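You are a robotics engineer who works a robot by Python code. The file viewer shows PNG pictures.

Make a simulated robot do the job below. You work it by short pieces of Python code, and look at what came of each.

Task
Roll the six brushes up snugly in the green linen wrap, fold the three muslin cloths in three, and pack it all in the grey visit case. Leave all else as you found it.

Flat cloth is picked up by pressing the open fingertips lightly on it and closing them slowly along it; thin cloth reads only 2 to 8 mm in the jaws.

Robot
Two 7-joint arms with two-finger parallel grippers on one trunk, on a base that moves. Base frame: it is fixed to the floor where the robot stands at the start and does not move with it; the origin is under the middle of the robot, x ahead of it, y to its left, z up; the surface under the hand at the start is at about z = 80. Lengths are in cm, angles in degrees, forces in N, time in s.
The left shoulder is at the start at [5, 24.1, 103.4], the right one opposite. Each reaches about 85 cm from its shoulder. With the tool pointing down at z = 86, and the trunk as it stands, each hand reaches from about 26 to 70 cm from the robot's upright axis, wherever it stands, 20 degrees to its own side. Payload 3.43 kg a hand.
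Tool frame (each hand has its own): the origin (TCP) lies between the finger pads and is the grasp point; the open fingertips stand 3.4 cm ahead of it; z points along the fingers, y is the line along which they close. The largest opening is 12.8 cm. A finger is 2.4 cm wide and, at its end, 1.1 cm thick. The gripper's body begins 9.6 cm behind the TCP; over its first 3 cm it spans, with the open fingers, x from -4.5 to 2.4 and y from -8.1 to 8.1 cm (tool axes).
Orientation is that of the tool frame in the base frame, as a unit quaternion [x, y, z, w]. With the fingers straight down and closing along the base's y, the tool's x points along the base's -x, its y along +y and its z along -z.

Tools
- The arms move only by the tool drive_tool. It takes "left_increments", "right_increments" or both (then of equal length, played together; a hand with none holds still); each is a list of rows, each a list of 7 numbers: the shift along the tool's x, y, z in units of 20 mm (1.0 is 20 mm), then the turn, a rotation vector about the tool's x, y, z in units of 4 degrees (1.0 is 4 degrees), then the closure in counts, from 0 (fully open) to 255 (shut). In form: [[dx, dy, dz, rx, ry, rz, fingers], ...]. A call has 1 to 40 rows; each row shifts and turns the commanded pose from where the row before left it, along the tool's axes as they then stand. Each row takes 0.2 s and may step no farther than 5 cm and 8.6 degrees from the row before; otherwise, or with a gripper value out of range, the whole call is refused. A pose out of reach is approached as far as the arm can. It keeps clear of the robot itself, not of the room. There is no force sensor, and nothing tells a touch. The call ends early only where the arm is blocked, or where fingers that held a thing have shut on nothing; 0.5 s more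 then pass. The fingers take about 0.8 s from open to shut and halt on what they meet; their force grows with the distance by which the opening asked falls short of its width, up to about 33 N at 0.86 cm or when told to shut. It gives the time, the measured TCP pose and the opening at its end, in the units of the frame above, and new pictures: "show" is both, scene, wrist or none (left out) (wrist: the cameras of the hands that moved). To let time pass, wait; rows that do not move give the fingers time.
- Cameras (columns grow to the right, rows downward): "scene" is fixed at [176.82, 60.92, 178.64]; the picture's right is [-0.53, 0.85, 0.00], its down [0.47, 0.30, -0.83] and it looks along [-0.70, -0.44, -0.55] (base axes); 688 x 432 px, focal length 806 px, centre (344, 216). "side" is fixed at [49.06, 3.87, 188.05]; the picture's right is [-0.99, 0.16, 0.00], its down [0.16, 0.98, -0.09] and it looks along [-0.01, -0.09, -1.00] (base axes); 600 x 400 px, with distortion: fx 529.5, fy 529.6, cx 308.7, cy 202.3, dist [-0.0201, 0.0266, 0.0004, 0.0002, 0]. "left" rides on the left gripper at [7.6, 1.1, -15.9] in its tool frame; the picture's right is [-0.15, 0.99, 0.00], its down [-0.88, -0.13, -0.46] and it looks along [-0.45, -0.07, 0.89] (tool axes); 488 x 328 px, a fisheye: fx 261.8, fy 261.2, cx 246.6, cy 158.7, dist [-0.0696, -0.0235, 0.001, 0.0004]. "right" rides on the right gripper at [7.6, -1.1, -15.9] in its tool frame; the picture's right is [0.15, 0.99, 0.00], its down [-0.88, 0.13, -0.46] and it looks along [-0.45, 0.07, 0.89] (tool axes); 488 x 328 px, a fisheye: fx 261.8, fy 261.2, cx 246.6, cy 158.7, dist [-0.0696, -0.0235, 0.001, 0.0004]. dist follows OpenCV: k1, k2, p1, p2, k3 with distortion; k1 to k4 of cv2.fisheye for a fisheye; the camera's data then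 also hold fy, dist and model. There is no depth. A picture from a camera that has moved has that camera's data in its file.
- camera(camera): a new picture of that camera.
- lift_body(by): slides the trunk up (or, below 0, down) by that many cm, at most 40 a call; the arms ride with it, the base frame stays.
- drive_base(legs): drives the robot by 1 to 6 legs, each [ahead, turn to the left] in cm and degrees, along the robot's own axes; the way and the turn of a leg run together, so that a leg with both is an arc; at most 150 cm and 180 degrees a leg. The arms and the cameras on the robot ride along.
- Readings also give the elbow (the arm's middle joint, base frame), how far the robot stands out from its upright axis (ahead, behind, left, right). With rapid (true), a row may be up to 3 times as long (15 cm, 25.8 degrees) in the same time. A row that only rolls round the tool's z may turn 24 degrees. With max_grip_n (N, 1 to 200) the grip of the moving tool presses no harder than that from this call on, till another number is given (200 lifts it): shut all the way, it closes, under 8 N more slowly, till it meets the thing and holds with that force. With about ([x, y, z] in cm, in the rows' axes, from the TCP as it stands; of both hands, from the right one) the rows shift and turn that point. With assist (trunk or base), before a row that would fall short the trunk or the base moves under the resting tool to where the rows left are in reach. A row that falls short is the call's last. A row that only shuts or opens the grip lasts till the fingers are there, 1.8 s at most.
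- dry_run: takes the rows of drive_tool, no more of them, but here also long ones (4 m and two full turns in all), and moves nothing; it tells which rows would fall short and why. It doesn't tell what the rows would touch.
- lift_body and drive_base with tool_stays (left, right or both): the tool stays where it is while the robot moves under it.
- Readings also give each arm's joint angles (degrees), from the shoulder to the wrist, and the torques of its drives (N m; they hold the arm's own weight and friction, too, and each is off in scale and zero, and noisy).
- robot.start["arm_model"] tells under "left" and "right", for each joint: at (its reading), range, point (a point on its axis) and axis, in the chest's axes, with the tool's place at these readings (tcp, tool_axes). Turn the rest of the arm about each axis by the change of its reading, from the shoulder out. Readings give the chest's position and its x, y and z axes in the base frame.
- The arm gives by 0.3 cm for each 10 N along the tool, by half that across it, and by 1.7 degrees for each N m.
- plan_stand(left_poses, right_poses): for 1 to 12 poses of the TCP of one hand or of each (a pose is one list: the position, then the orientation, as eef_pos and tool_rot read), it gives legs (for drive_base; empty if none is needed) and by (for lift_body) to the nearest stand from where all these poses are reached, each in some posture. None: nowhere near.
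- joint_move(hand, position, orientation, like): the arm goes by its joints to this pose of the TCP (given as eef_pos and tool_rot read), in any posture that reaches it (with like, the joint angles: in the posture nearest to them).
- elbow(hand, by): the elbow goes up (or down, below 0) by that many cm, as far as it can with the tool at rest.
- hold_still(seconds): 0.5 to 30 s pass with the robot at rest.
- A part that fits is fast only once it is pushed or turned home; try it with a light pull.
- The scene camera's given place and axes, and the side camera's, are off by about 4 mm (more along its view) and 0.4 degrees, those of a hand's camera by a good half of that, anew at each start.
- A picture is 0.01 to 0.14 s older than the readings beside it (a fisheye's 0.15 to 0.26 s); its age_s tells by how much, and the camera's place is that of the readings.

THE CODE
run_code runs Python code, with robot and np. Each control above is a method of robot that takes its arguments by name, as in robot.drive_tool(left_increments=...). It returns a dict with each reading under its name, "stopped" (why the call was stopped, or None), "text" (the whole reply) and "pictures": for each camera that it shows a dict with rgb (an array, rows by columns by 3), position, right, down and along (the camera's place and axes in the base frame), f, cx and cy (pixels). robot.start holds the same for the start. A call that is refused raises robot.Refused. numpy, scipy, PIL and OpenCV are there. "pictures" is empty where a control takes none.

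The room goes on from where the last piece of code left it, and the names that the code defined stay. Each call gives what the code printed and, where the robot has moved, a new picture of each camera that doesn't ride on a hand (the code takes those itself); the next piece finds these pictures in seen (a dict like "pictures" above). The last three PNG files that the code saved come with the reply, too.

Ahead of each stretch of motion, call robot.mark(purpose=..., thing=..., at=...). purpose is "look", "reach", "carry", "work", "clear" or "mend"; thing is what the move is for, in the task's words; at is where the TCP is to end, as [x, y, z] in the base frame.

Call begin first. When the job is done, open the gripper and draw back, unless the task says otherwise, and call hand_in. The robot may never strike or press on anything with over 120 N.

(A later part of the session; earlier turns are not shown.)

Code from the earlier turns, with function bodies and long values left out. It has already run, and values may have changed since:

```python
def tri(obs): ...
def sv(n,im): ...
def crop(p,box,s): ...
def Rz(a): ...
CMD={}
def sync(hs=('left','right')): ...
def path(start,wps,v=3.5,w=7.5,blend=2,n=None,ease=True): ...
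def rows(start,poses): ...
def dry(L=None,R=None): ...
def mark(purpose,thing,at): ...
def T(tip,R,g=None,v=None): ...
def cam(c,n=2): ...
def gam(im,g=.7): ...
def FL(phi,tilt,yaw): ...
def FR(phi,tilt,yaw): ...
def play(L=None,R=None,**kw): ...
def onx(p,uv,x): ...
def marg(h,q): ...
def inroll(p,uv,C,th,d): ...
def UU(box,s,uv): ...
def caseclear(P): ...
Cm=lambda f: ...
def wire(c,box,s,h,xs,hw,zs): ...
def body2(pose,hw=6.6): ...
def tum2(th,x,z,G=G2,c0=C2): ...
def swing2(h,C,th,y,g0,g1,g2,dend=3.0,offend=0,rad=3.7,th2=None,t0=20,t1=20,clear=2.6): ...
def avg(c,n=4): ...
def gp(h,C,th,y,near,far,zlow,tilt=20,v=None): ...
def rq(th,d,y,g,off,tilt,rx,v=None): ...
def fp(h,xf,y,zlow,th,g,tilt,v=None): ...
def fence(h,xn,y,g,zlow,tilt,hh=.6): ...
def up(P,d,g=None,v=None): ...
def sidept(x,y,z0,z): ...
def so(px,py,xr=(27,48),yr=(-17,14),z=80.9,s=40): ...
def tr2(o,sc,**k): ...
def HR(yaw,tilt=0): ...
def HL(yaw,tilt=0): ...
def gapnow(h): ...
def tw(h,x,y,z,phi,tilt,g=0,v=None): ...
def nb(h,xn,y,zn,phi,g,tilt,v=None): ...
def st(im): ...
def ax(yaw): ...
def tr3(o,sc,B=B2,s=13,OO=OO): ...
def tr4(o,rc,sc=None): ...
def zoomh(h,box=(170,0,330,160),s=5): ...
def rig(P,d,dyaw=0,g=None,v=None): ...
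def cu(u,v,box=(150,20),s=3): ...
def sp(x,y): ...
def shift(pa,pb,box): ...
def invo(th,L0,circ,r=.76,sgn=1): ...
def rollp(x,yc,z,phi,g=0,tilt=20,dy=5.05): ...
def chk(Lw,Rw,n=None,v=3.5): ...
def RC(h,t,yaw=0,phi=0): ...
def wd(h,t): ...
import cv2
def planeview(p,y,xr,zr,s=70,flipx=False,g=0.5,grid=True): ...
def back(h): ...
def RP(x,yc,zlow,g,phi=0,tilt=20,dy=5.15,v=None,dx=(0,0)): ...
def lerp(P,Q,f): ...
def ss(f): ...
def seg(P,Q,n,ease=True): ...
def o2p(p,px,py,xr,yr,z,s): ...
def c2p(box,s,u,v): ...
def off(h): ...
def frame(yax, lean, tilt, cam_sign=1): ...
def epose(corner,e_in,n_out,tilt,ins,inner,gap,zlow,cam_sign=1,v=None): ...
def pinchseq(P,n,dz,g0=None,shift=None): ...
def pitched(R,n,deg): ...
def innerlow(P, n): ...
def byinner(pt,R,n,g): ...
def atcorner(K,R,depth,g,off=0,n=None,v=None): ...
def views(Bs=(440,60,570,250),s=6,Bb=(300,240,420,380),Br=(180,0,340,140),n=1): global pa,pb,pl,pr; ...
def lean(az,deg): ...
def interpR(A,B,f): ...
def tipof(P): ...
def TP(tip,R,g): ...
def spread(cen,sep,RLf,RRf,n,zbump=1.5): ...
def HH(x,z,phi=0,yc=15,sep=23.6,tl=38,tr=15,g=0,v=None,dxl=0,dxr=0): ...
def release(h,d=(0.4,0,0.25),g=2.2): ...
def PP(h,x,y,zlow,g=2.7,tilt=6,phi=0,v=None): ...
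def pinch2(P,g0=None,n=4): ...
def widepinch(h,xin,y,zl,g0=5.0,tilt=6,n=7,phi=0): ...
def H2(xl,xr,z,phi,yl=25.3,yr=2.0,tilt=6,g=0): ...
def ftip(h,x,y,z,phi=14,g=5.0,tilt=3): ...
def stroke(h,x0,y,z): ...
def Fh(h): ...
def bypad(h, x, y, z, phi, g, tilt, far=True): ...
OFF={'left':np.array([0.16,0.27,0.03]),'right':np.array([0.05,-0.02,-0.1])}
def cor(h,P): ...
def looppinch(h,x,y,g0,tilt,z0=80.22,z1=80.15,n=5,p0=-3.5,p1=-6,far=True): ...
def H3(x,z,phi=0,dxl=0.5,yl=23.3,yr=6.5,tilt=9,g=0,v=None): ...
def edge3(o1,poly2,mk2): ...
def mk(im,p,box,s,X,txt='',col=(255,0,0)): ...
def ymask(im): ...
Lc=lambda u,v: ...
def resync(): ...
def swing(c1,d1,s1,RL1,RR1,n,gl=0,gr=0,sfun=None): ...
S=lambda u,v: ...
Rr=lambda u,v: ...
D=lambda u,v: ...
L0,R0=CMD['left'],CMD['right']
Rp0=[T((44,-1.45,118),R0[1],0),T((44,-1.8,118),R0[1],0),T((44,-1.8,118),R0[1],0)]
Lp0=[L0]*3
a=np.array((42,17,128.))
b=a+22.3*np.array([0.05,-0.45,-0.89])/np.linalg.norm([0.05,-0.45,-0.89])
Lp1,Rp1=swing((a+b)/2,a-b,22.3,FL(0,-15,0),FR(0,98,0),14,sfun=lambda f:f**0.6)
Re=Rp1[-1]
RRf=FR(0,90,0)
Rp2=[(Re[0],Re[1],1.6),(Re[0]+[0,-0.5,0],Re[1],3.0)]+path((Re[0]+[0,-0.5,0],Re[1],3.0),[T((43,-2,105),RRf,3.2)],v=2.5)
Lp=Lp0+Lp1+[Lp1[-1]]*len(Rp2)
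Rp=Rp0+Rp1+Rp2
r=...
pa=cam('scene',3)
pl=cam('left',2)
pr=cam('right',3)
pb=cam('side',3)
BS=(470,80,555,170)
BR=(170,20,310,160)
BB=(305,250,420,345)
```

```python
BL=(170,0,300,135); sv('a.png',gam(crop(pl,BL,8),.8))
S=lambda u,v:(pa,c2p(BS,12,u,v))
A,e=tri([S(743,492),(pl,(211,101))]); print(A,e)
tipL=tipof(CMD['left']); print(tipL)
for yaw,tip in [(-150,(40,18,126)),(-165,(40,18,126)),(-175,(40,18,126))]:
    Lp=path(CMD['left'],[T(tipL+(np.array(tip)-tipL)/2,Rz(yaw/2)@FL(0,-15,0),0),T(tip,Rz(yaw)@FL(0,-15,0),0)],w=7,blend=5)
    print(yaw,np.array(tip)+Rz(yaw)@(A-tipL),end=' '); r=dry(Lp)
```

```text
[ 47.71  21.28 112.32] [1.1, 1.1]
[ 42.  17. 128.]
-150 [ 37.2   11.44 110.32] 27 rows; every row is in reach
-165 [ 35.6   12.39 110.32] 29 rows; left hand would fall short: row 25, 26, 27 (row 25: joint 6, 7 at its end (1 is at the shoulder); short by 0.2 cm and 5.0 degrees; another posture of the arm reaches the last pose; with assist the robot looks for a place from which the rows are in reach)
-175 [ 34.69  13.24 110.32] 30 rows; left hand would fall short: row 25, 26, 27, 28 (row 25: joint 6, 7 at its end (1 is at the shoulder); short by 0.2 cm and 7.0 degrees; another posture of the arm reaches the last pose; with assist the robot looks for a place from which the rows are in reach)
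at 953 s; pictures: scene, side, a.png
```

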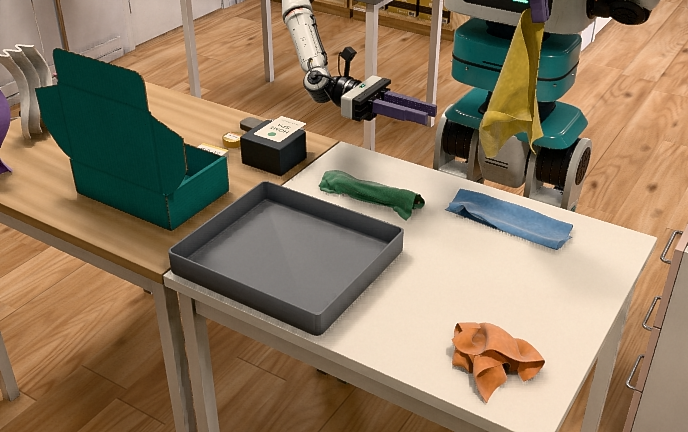

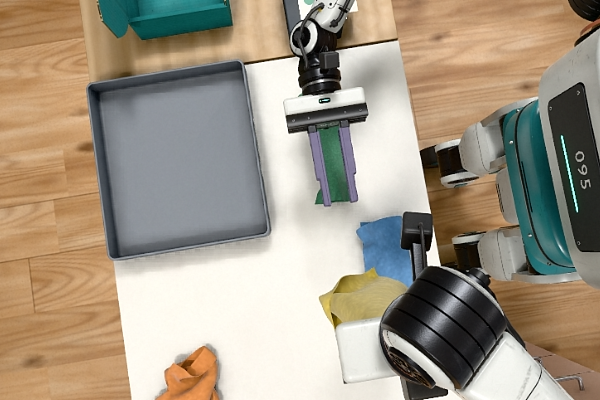

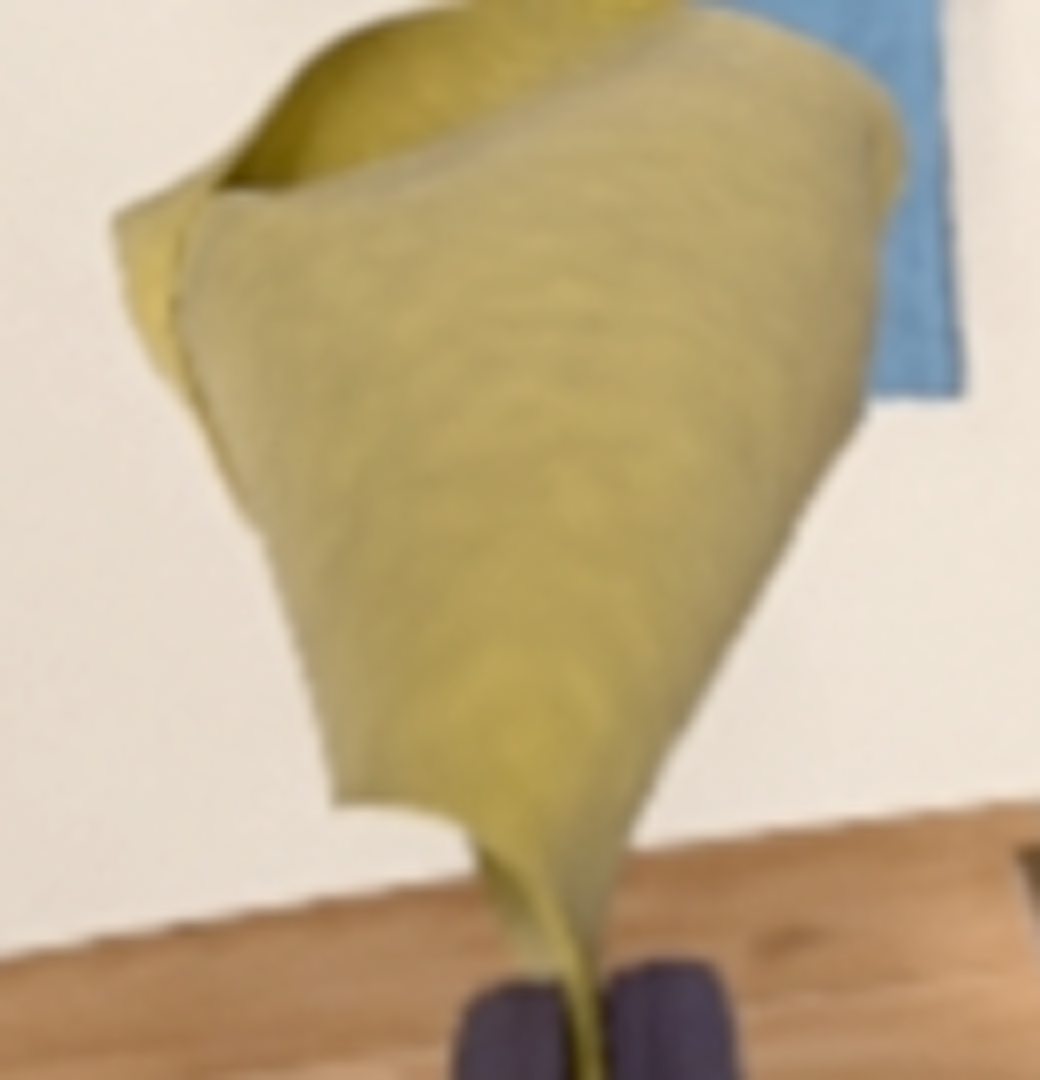

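```python
for x in (47,48,49): 
    X=onx(pa,c2p(BS,12,743,492),x); print(X,np.linalg.norm(X-tipL))
A=onx(pa,c2p(BS,12,743,492),48.3)
yaw=-150; tip=np.array((41,19,126.))
Lp=path(CMD['left'],[T(tipL+(tip-tipL)/2,Rz(yaw/2)@FL(0,-15,0),0),T(tip,Rz(yaw)@FL(0,-15,0),0)],w=7,blend=6)
A2=tip+Rz(yaw)@(A-tipL); RR=Rz(22)@FR(0,92,0); print(A2)
Rp=path(CMD['right'],[T(A2+[0,0,0.3]-10*RR[:,2],RR,3.2)],n=len(Lp))
r=dry(Lp,Rp)
if 'every row' in r['text']:
    mark('reach','yellow muslin cloth',Rp[-1][0]); r=play(Lp,Rp)
    robot.hold_still(seconds=3)
    pa=cam('scene',1); pl=cam('left',1); pr=cam('right',1)
    sv('a.png',gam(crop(pa,(440,0,590,200),5),.8)); sv('b.png',np.vstack([cv2.resize(p['rgb'],None,fx=2,fy=2,interpolation=cv2.INTER_CUBIC) for p in (pl,pr)]))
```

```text
[ 47.    20.   111.33] 17.663998000586666
[ 48.    20.31 111.84] 17.552022197036734
[ 49.    20.63 112.36] 17.517388246977895
[ 37.25  12.9  110.  ]
28 rows; every row is in reach
L pos [ 40.35  19.77 129.25] err [-0.21  0.01 -0.03] rot err 2.8 gap 0.19 q [110.4, 45.0, -59.8, 97.9, -66.9, 115.0, -172.2] elb [26.4, 44.8, 132.0]
R pos [ 42.36   0.41 109.76] err [ 0.1  -0.07 -0.07] rot err 0.3 gap 3.07 q [85.2, 36.1, -108.8, 83.2, 10.8, 66.5, -115.0] elb [31.0, -40.8, 120.2]
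t 959.3 stopped None chest [0.0, 0.0, 123.01]
wall 17 s, rows 28
at 962 s; pictures: scene, side, a.png, b.png
```

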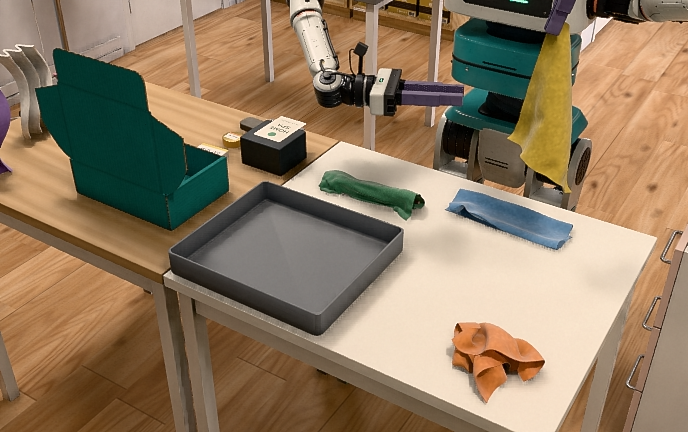

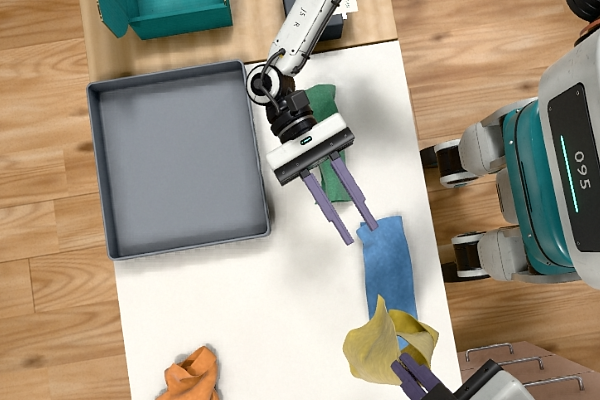

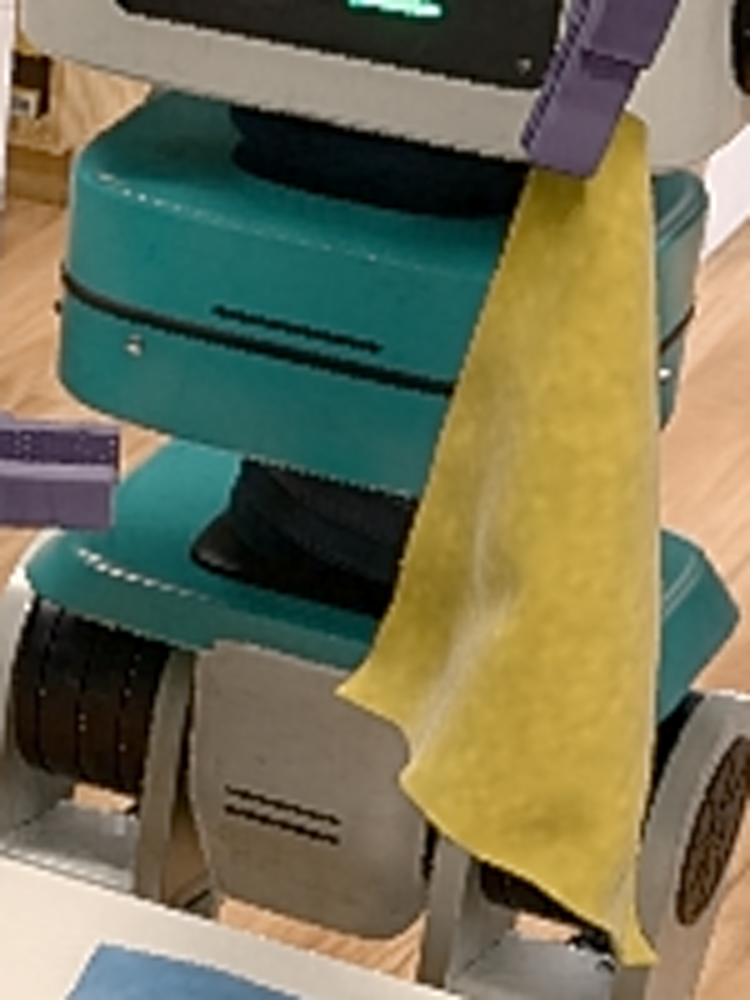

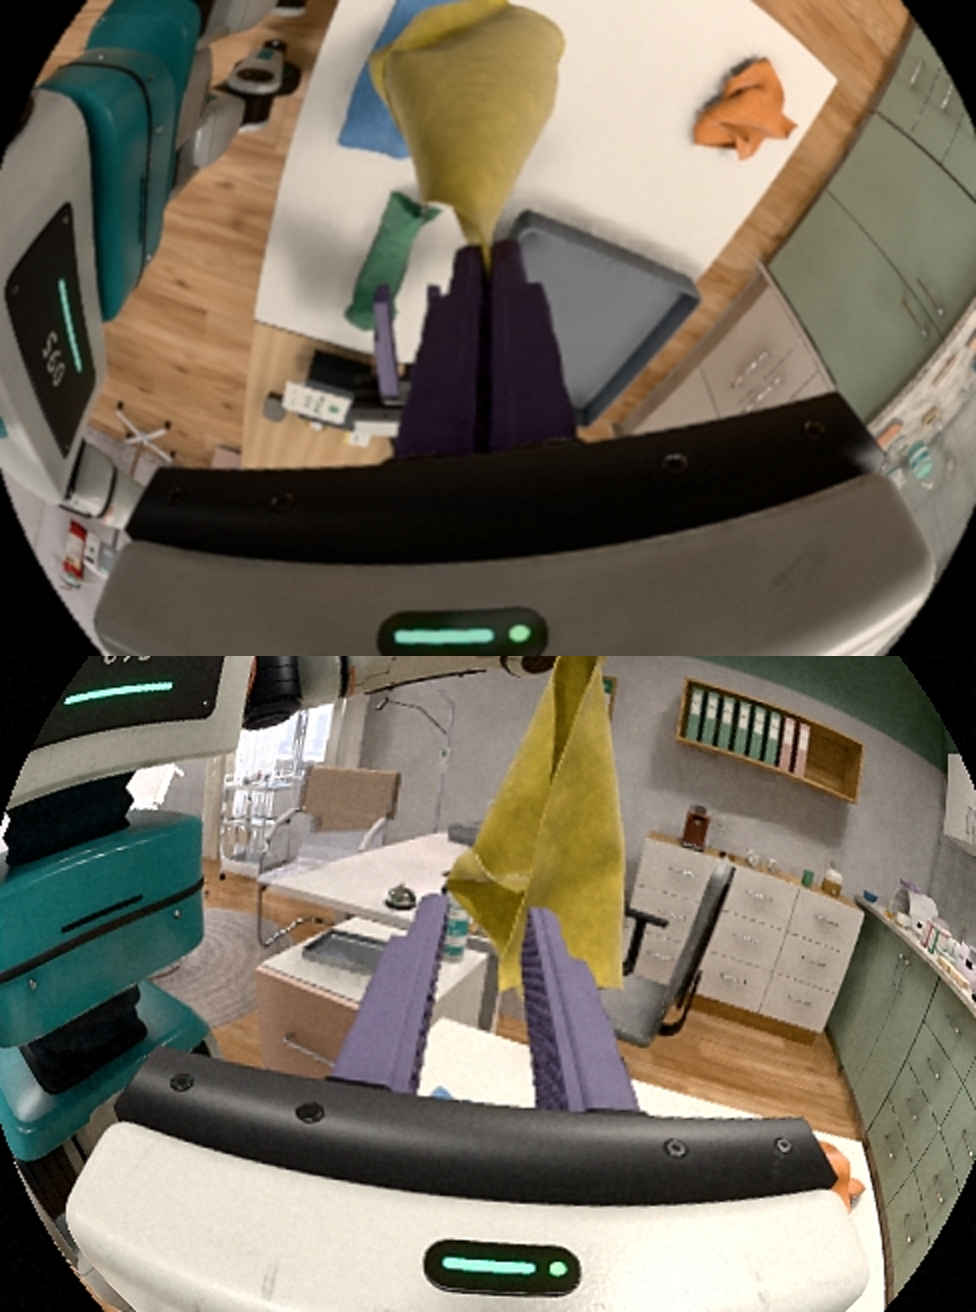

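```python
pa=cam('scene',3); pl=cam('left',2); pr=cam('right',4); pb=cam('side',3)
BS=(490,90,590,200); sv('a.png',gam(crop(pa,BS,10),.8)); BR=(210,60,320,180); sv('b.png',gam(crop(pr,BR,10),.9)); BB=(335,280,450,395); sv('c.png',crop(pb,BB,10))
```

```text
at 962 s; pictures: a.png, b.png, c.png
```

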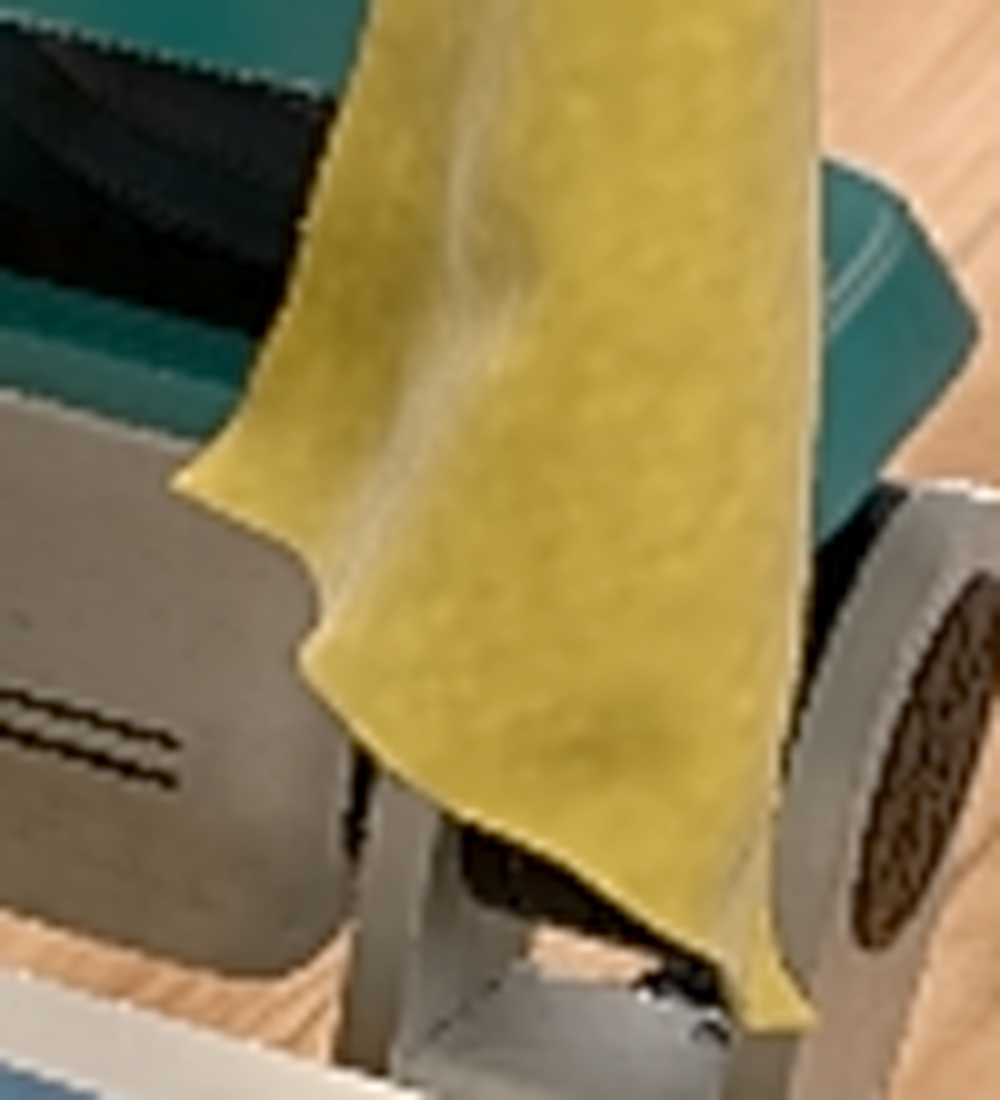

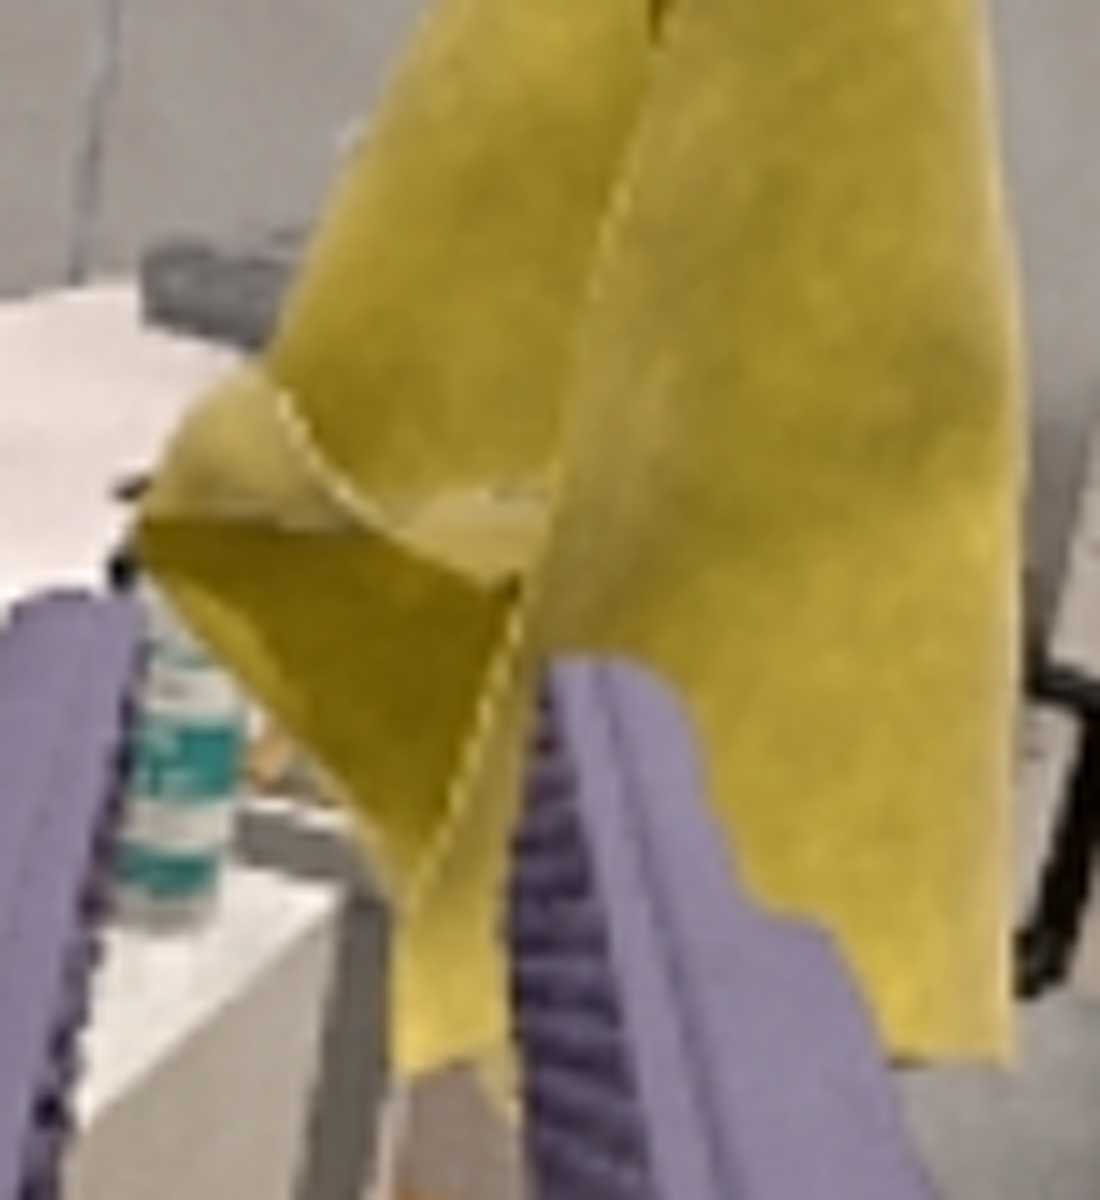

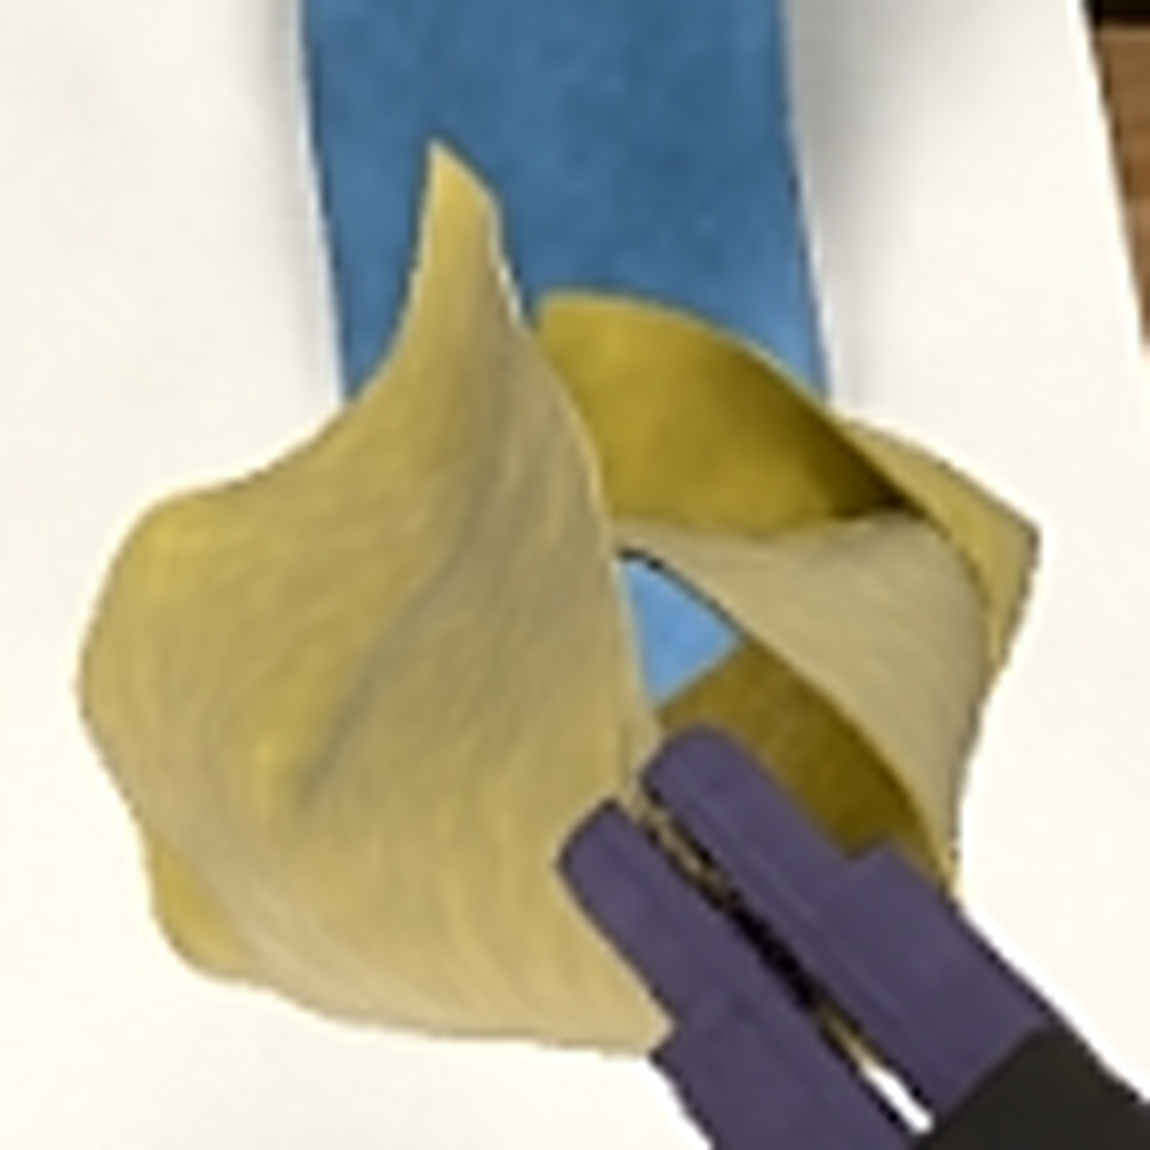

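```python
S=lambda u,v:(pa,c2p(BS,10,u,v)); Rr=lambda u,v:(pr,c2p(BR,10,u,v)); D=lambda u,v:(pb,c2p(BB,10,u,v))
G,e=tri([S(173,487),Rr(405,1078),D(435,140)]); print('G',G,e)
poly=[(173,487),(215,440),(245,400),(275,320),(305,220),(340,100)]
for uv in [(400,980),(420,880),(460,780),(500,660),(535,560)]: print('F-edge',edge3(Rr(*uv),poly,S)[:2])
poly=[(173,487),(240,525),(295,555),(318,600),(303,660)]
for uv in [(425,220),(405,310),(360,390),(280,455),(170,497)]: print('C-edge',edge3(D(*uv),poly,S)[:2])
print('bottom',onx(pa,c2p(BS,10,810,1028),44),onx(pa,c2p(BS,10,810,1028),46))
sync(('left',)); CMD['left']=(CMD['left'][0]-OFF['left'],CMD['left'][1],0)
tipL=tipof(CMD['left']); print(tipL)
tip=np.array((42,19,123.))
W=[T(tip,Rz(-115)@FL(0,0,0),0)]+[T(tip,Rz(a)@FL(0,0,0),0) for a in (-30,60,130,195)]
W+=[T((46,29,112),FL(0,63,180),0),T((58,29,105),FL(0,63,180),0)]
a=robot.dry_run(left_increments=rows(CMD['left'],path(CMD['left'],W,n=40)))['text']; print(a)
print(FL(0,63,180))
```

```text
G [ 39.41  13.18 102.29] [0.03, 0.03, 0.01]
F-edge (0.01, array([ 38.94,  13.76, 103.33]))
F-edge (0.01, array([ 38.82,  14.26, 104.55]))
F-edge (0.01, array([ 39.02,  14.58, 105.89]))
F-edge (0.01, array([ 39.2 ,  14.88, 107.46]))
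F-edge (0.01, array([ 39.36,  15.11, 108.78]))
C-edge (0.0, array([ 39.78,  14.45, 102.12]))
C-edge (0.01, array([ 40.36,  15.81, 102.13]))
C-edge (0.0, array([ 41.26,  17.01, 101.74]))
C-edge (0.07, array([ 42.82,  17.61, 102.61]))
C-edge (0.0, array([ 44.73,  17.79, 104.17]))
bottom [44.   28.66 97.13] [46.   29.15 98.35]
[ 40.69  18.75 125.94]
every row is in reach
[[ 0.    1.    0.  ]
 [ 0.45 -0.   -0.89]
 [-0.89  0.   -0.45]]
at 962 s; pictures: scene, side
```

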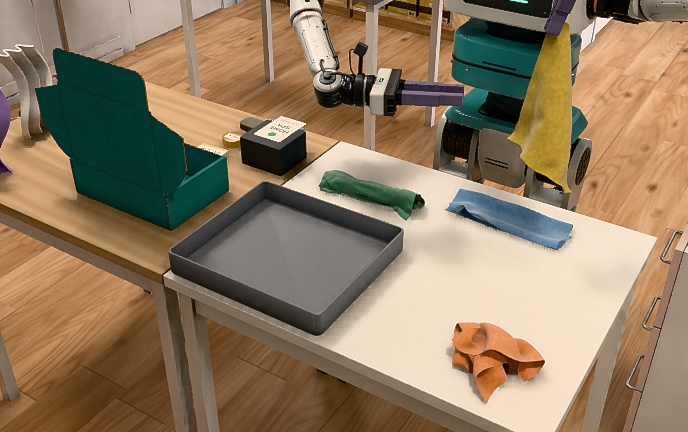

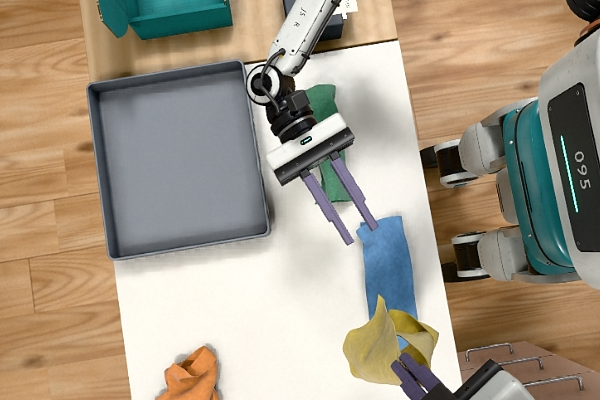

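```python
def dr(h,W,n=40):
    return robot.dry_run(**{h+'_increments':rows(CMD[h],path(CMD[h],W,n=n))})['text'][:260]
for yaw,t in [(-150,55),(-135,55),(-120,55)]:
    Rq=lean(270+yaw,t)@Rz(yaw)@FL(0,0,0)
    print(yaw,t,dr('left',[T((46,29,118),Rq,0),T((66,29,112),Rq,0),T((54,29,104),Rq,0)]))
```

```text
-150 55 left hand would fall short: row 3, 5, 6, 7, 8, 9, 10, 11, 12, 13, 14, 15, 16, 17, 18, 19, 20, 21, 22, 23, 24, 25, 26, 27, 28 (row 3: joint 6, 7 at its end (1 is at the shoulder); short by 0.9 cm and 2.0 degrees; another posture of the arm reaches the last pose
-135 55 left hand would fall short: row 6, 8, 9, 10, 11, 12, 13, 14, 15, 16, 17, 18, 19, 20, 21, 22, 23, 24, 25, 26, 27, 28 (row 6: joint 6, 7 at its end (1 is at the shoulder); short by 0.9 cm and 2.0 degrees; another posture of the arm reaches the last pose; with as
-120 55 left hand would fall short: row 17, 18, 21, 24, 27 (row 17: joint 7 at its end (1 is at the shoulder); short by 1.0 cm and 1.0 degrees; another posture of the arm reaches the last pose; with assist the robot looks for a place from which the rows are in reach)
at 962 s; pictures: scene, side
```

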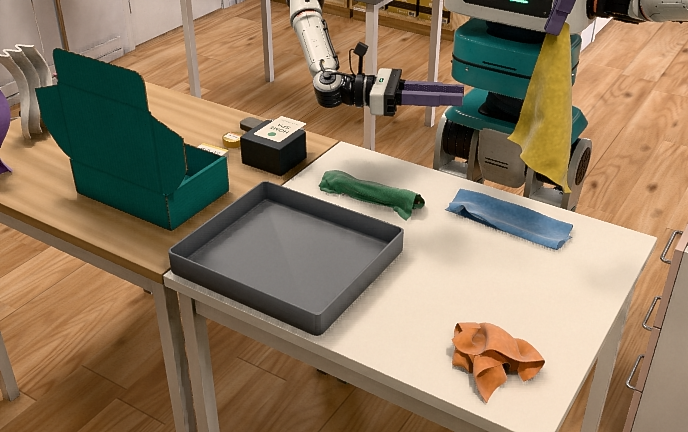

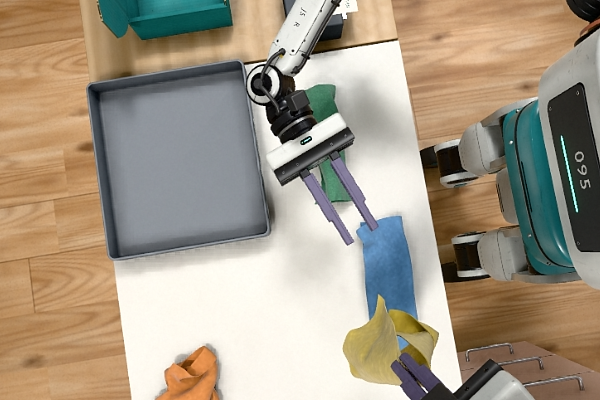

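```python
tip=np.array((42,19,124.))
Ra=Rz(-120)@FL(0,0,0)
L1=path(CMD['left'],[T(tip,Ra,0)],n=6,blend=2)
steps=[8,10,12]+[13.5]*19+[12,10,8,5,3]; steps=np.array(steps,float); steps*=325/steps.sum()
L2=[(L1[-1][0],Rz(-120+a)@FL(0,0,0),0) for a in np.cumsum(steps)]
Lp=L1+L2
G2=tip+Rz(352)@(G-tipL)+[0,-1,0]; RR=Rz(-22)@FR(0,96,0)
Rp=path(CMD['right'],[T((39,1,105),FR(0,94,0),3.2),T(G2+[0,0,0.8]-8*RR[:,2],RR,3.2)],n=len(Lp))
print(G2,steps.max()); r=dry(Lp,Rp)
if 'every row' in r['text']:
    mark('reach','yellow muslin cloth',Rp[-1][0]); r=play(Lp,Rp)
    robot.hold_still(seconds=3)
    pa=cam('scene',1); pl=cam('left',1); pr=cam('right',1)
    sv('a.png',gam(crop(pa,(440,0,620,220),5),.8)); sv('b.png',np.vstack([cv2.resize(p['rgb'],None,fx=2,fy=2,interpolation=cv2.INTER_CUBIC) for p in (pl,pr)]))
```

```text
[ 39.95  12.66 100.35] 13.52080123266564
33 rows; every row is in reach
L pos [ 42.29  19.36 127.53] err [0.29 0.36 0.13] rot err 0.5 gap 0.19 q [151.7, 29.6, -127.8, 87.1, -40.1, 95.5, 156.1] elb [19.2, 38.1, 146.8]
R pos [35.84  2.07 99.88] err [ 0.13 -0.08 -0.08] rot err 0.3 gap 3.07 q [19.7, 47.9, -65.2, 119.7, 20.8, 13.2, -164.0] elb [13.2, -45.9, 102.5]
t 969.4 stopped None chest [0.01, 0.0, 123.01]
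wall 17 s, rows 33
at 972 s; pictures: scene, side, a.png, b.png
```

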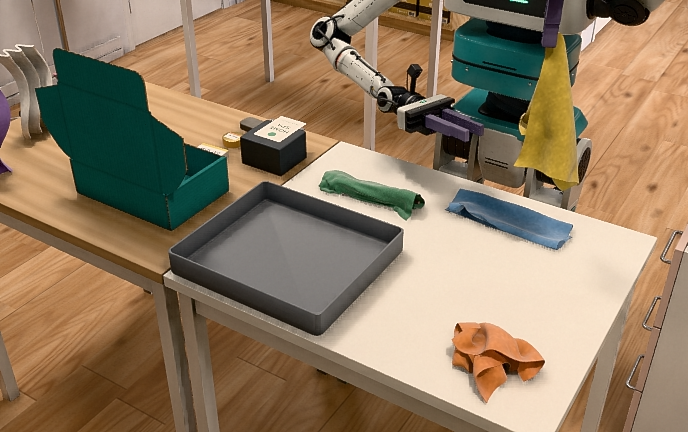

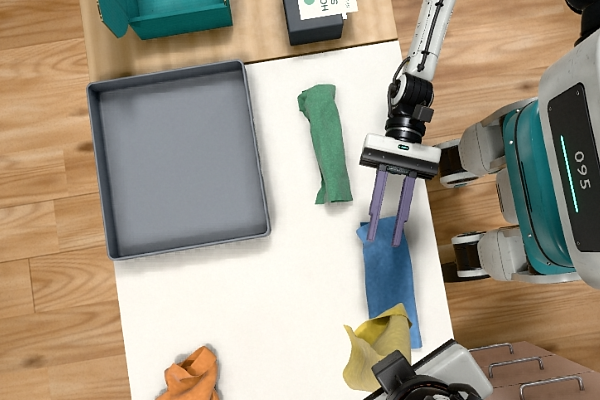

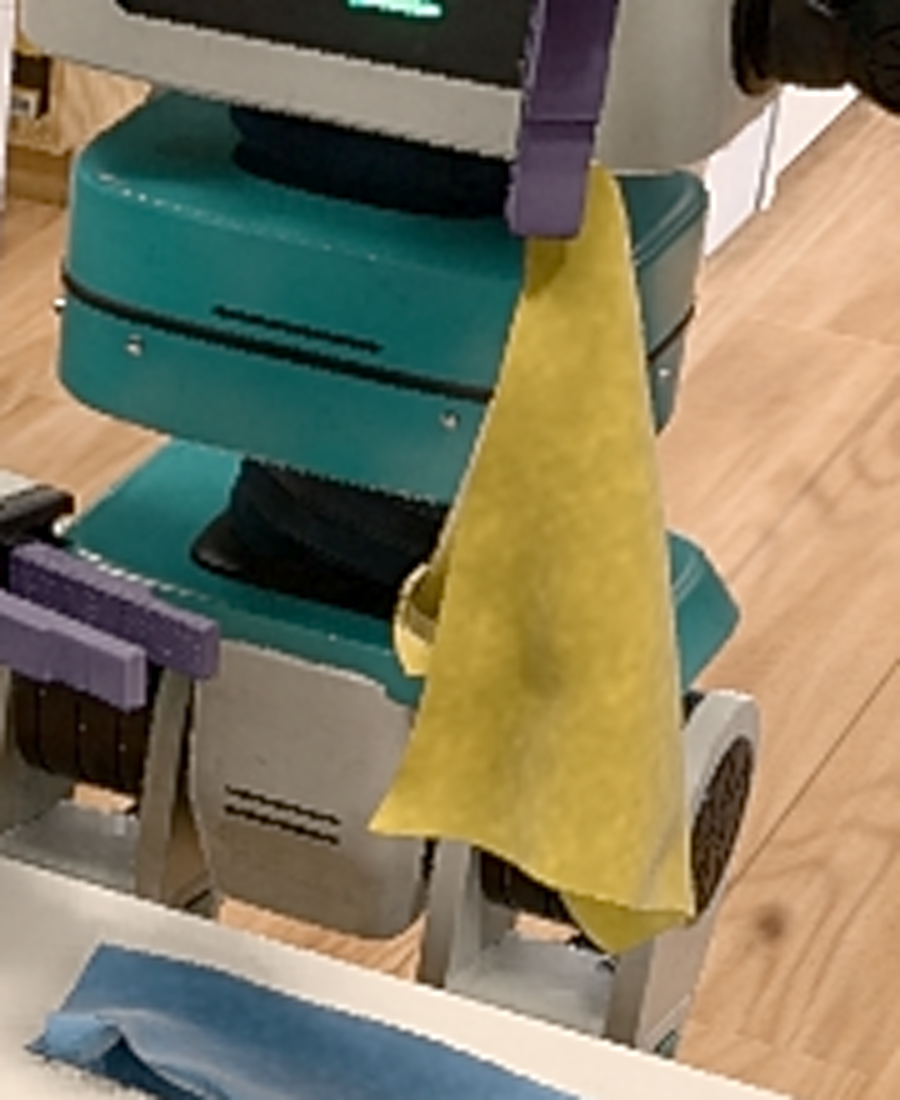

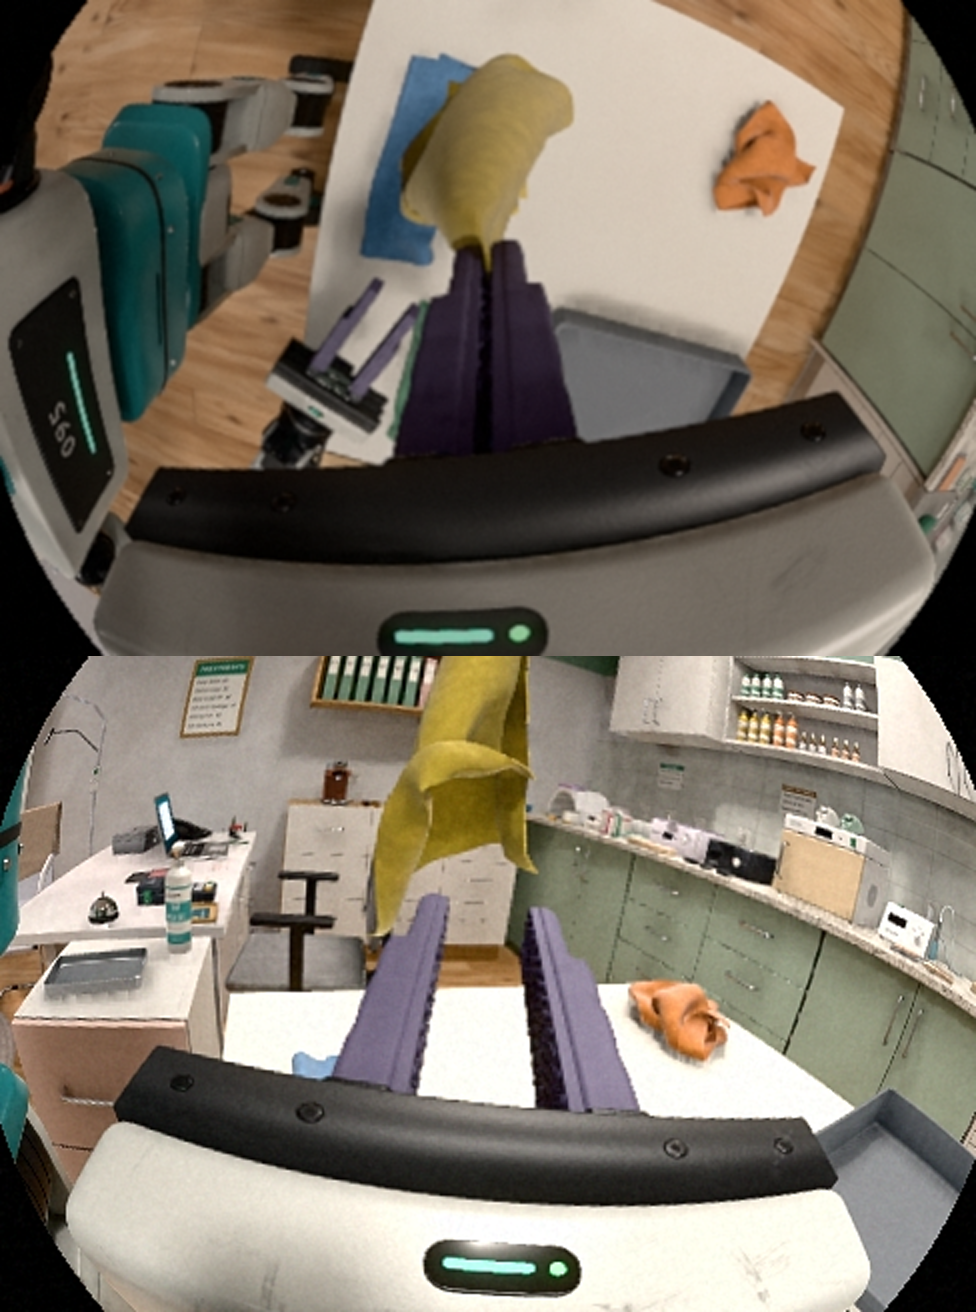

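```python
pa=cam('scene',3); pr=cam('right',4); pb=cam('side',3)
BS=(500,110,590,200); sv('a.png',gam(crop(pa,BS,11),.8)); BR=(215,30,300,130); sv('b.png',gam(crop(pr,BR,11),.9)); BB=(330,290,430,395); sv('c.png',crop(pb,BB,10))
```

```text
at 972 s; pictures: a.png, b.png, c.png
```

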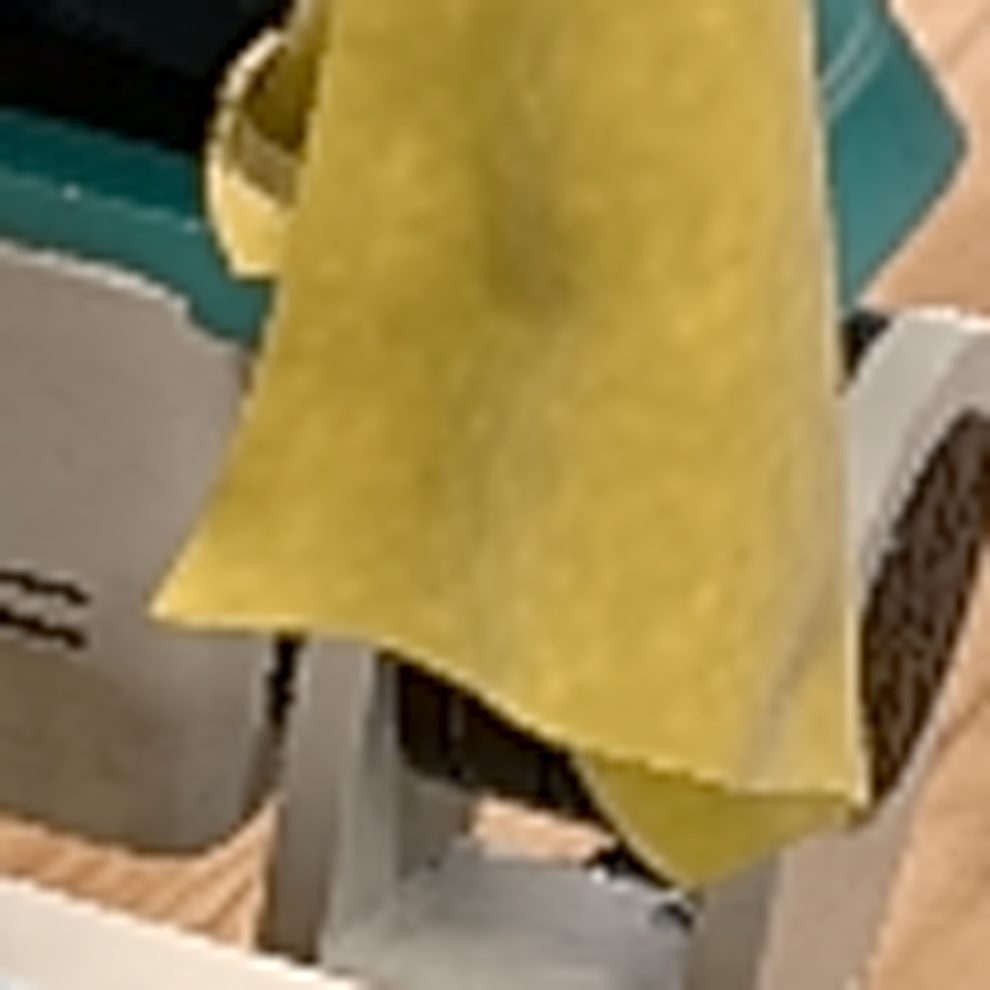

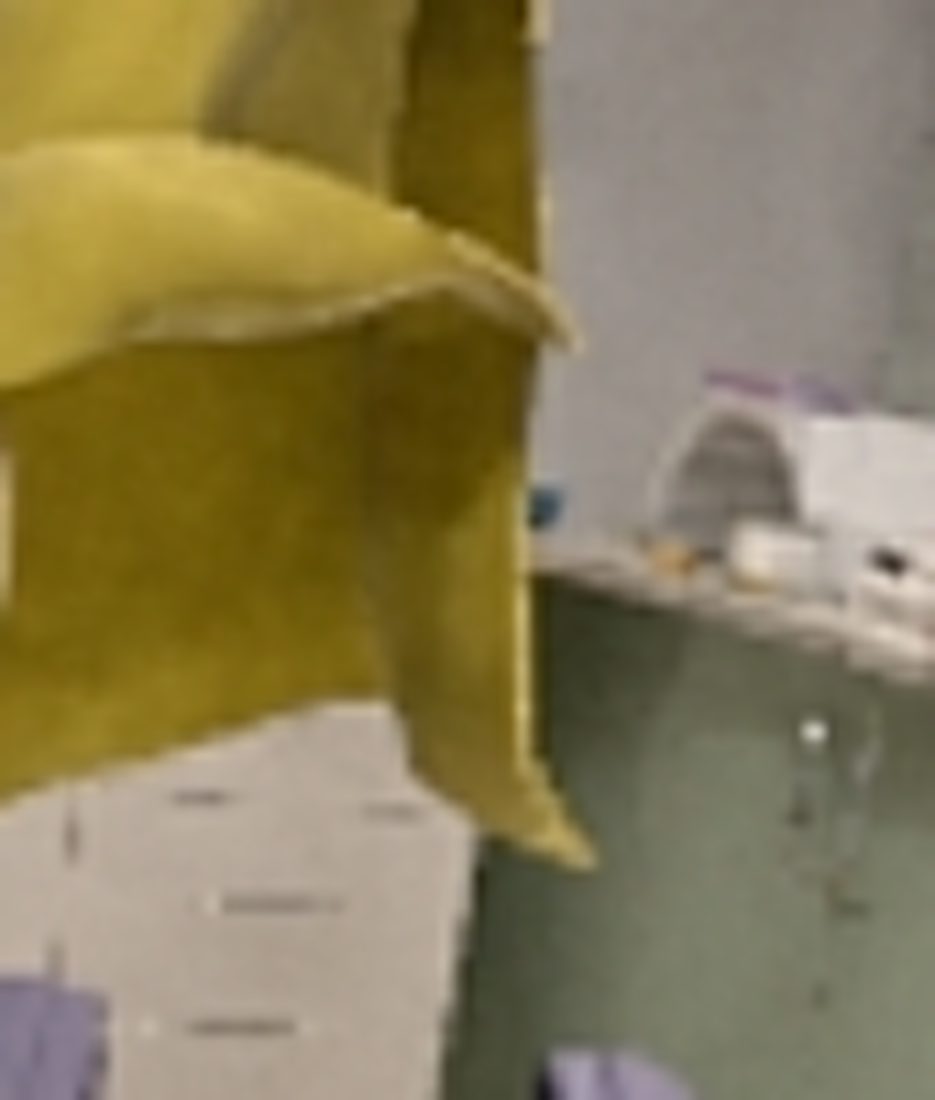

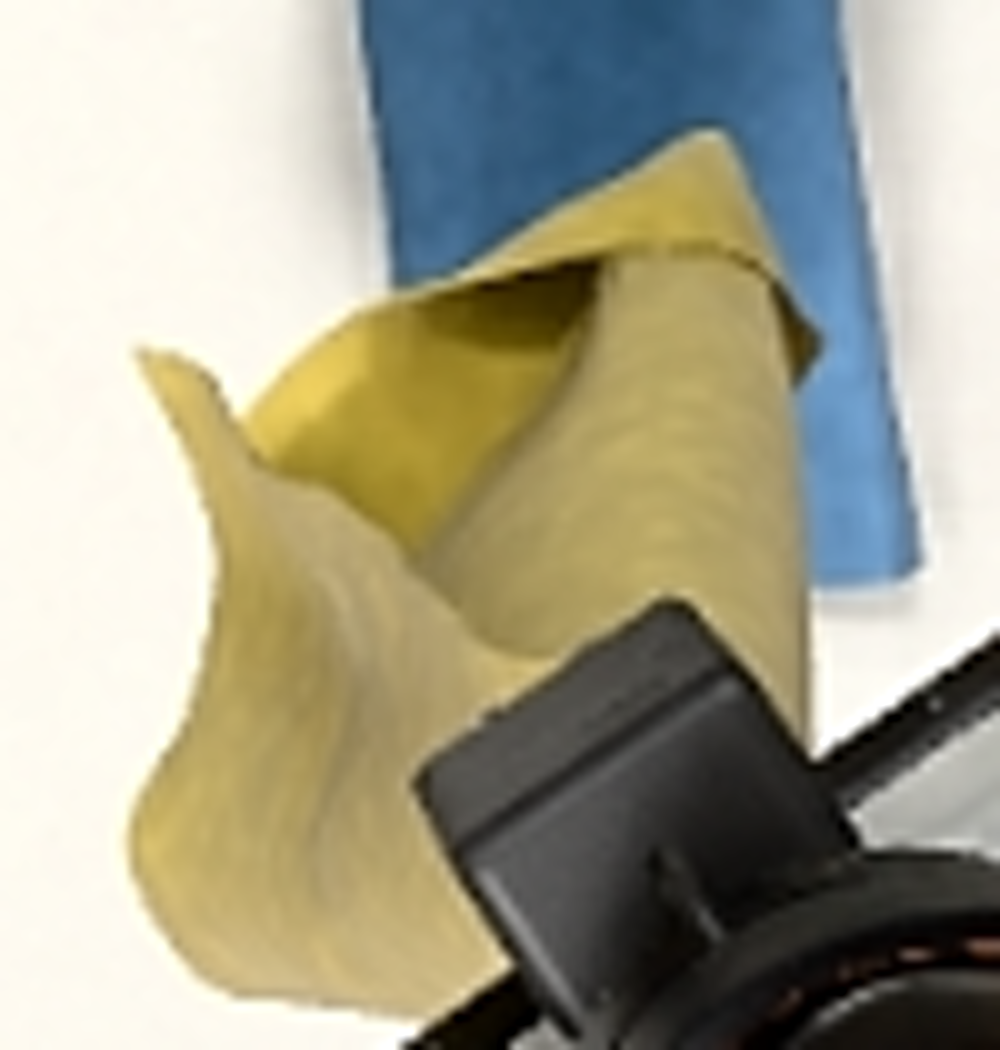

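```python
S=lambda u,v:(pa,c2p(BS,11,u,v)); Rr=lambda u,v:(pr,c2p(BR,11,u,v)); D=lambda u,v:(pb,c2p(BB,10,u,v))
G,e=tri([S(152,612),Rr(597,868),D(138,350)]); print('G',G,e)
poly=[(152,612),(195,545),(230,460),(265,350),(295,210),(330,30)]
for uv in [(560,810),(530,760),(520,660),(522,560),(530,420)]: print('F-edge',edge3(Rr(*uv),poly,S)[:2])
poly=[(152,612),(220,625),(300,628),(370,640),(450,680),(560,740)]
for uv in [(165,400),(195,460),(215,540),(210,630),(190,720)]: print('C-edge',edge3(D(*uv),poly,S)[:2])
print('A',tri([S(235,275),Rr(578,348)]))
```

```text
G [ 45.83  17.36 100.51] [0.01, 0.1, 0.1]
F-edge (0.01, array([ 45.41,  17.58, 101.15]))
F-edge (0.01, array([ 44.98,  17.74, 101.71]))
F-edge (0.0, array([ 44.74,  17.96, 102.93]))
F-edge (0.02, array([ 44.66,  18.16, 104.16]))
F-edge (0.02, array([ 44.53,  18.34, 105.95]))
C-edge (0.01, array([ 45.44,  18.3 , 100.38]))
C-edge (0.01, array([ 45.11,  19.34, 100.46]))
C-edge (0.01, array([ 45.02,  20.63, 100.64]))
C-edge (0.0, array([ 45.35,  22.03, 100.69]))
C-edge (0.02, array([ 45.94,  23.37, 100.77]))
A (array([ 44.77,  17.7 , 106.87]), [0.08, 0.08])
at 972 s; pictures: none, as the robot has not moved
```

```python
RR=Rz(3)@FR(0,97,0); Gt=np.array([45.2,19.65,101.55])
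Pg=cor('right',T(Gt,RR,3.2)); Pm=cor('right',T(Gt-5.5*RR[:,2],RR,3.2))
Rp=path(CMD['right'],[Pm+(2.8,),Pg+(1.5,)]); Rp+=pinch2(Pg,n=3)
r=dry(None,Rp)
if 'every row' in r['text']:
    mark('reach','yellow muslin cloth',Pg[0]); r=play(None,Rp)
    pa=cam('scene',1); pr=cam('right',1)
    sv('a.png',gam(crop(pa,(470,80,600,210),7),.8)); sv('b.png',gam(crop(pr,(170,20,320,170),7),.8))
```

```text
17 rows; every row is in reach
L pos [ 42.28  19.36 127.53] err [0.28 0.36 0.13] rot err 0.6 gap 0.19 q [151.6, 29.7, -127.8, 87.1, -40.2, 95.5, 156.0] elb [19.2, 38.1, 146.8]
R pos [ 45.41  16.29 101.18] err [ 0.08 -0.01 -0.06] rot err 0.4 gap 0.19 q [59.5, 16.5, -90.4, 73.0, 7.8, 40.2, -126.7] elb [31.1, -31.0, 107.6]
t 976.7 stopped None chest [0.0, 0.0, 123.02]
wall 7 s, rows 17
at 977 s; pictures: scene, side, a.png, b.png
```

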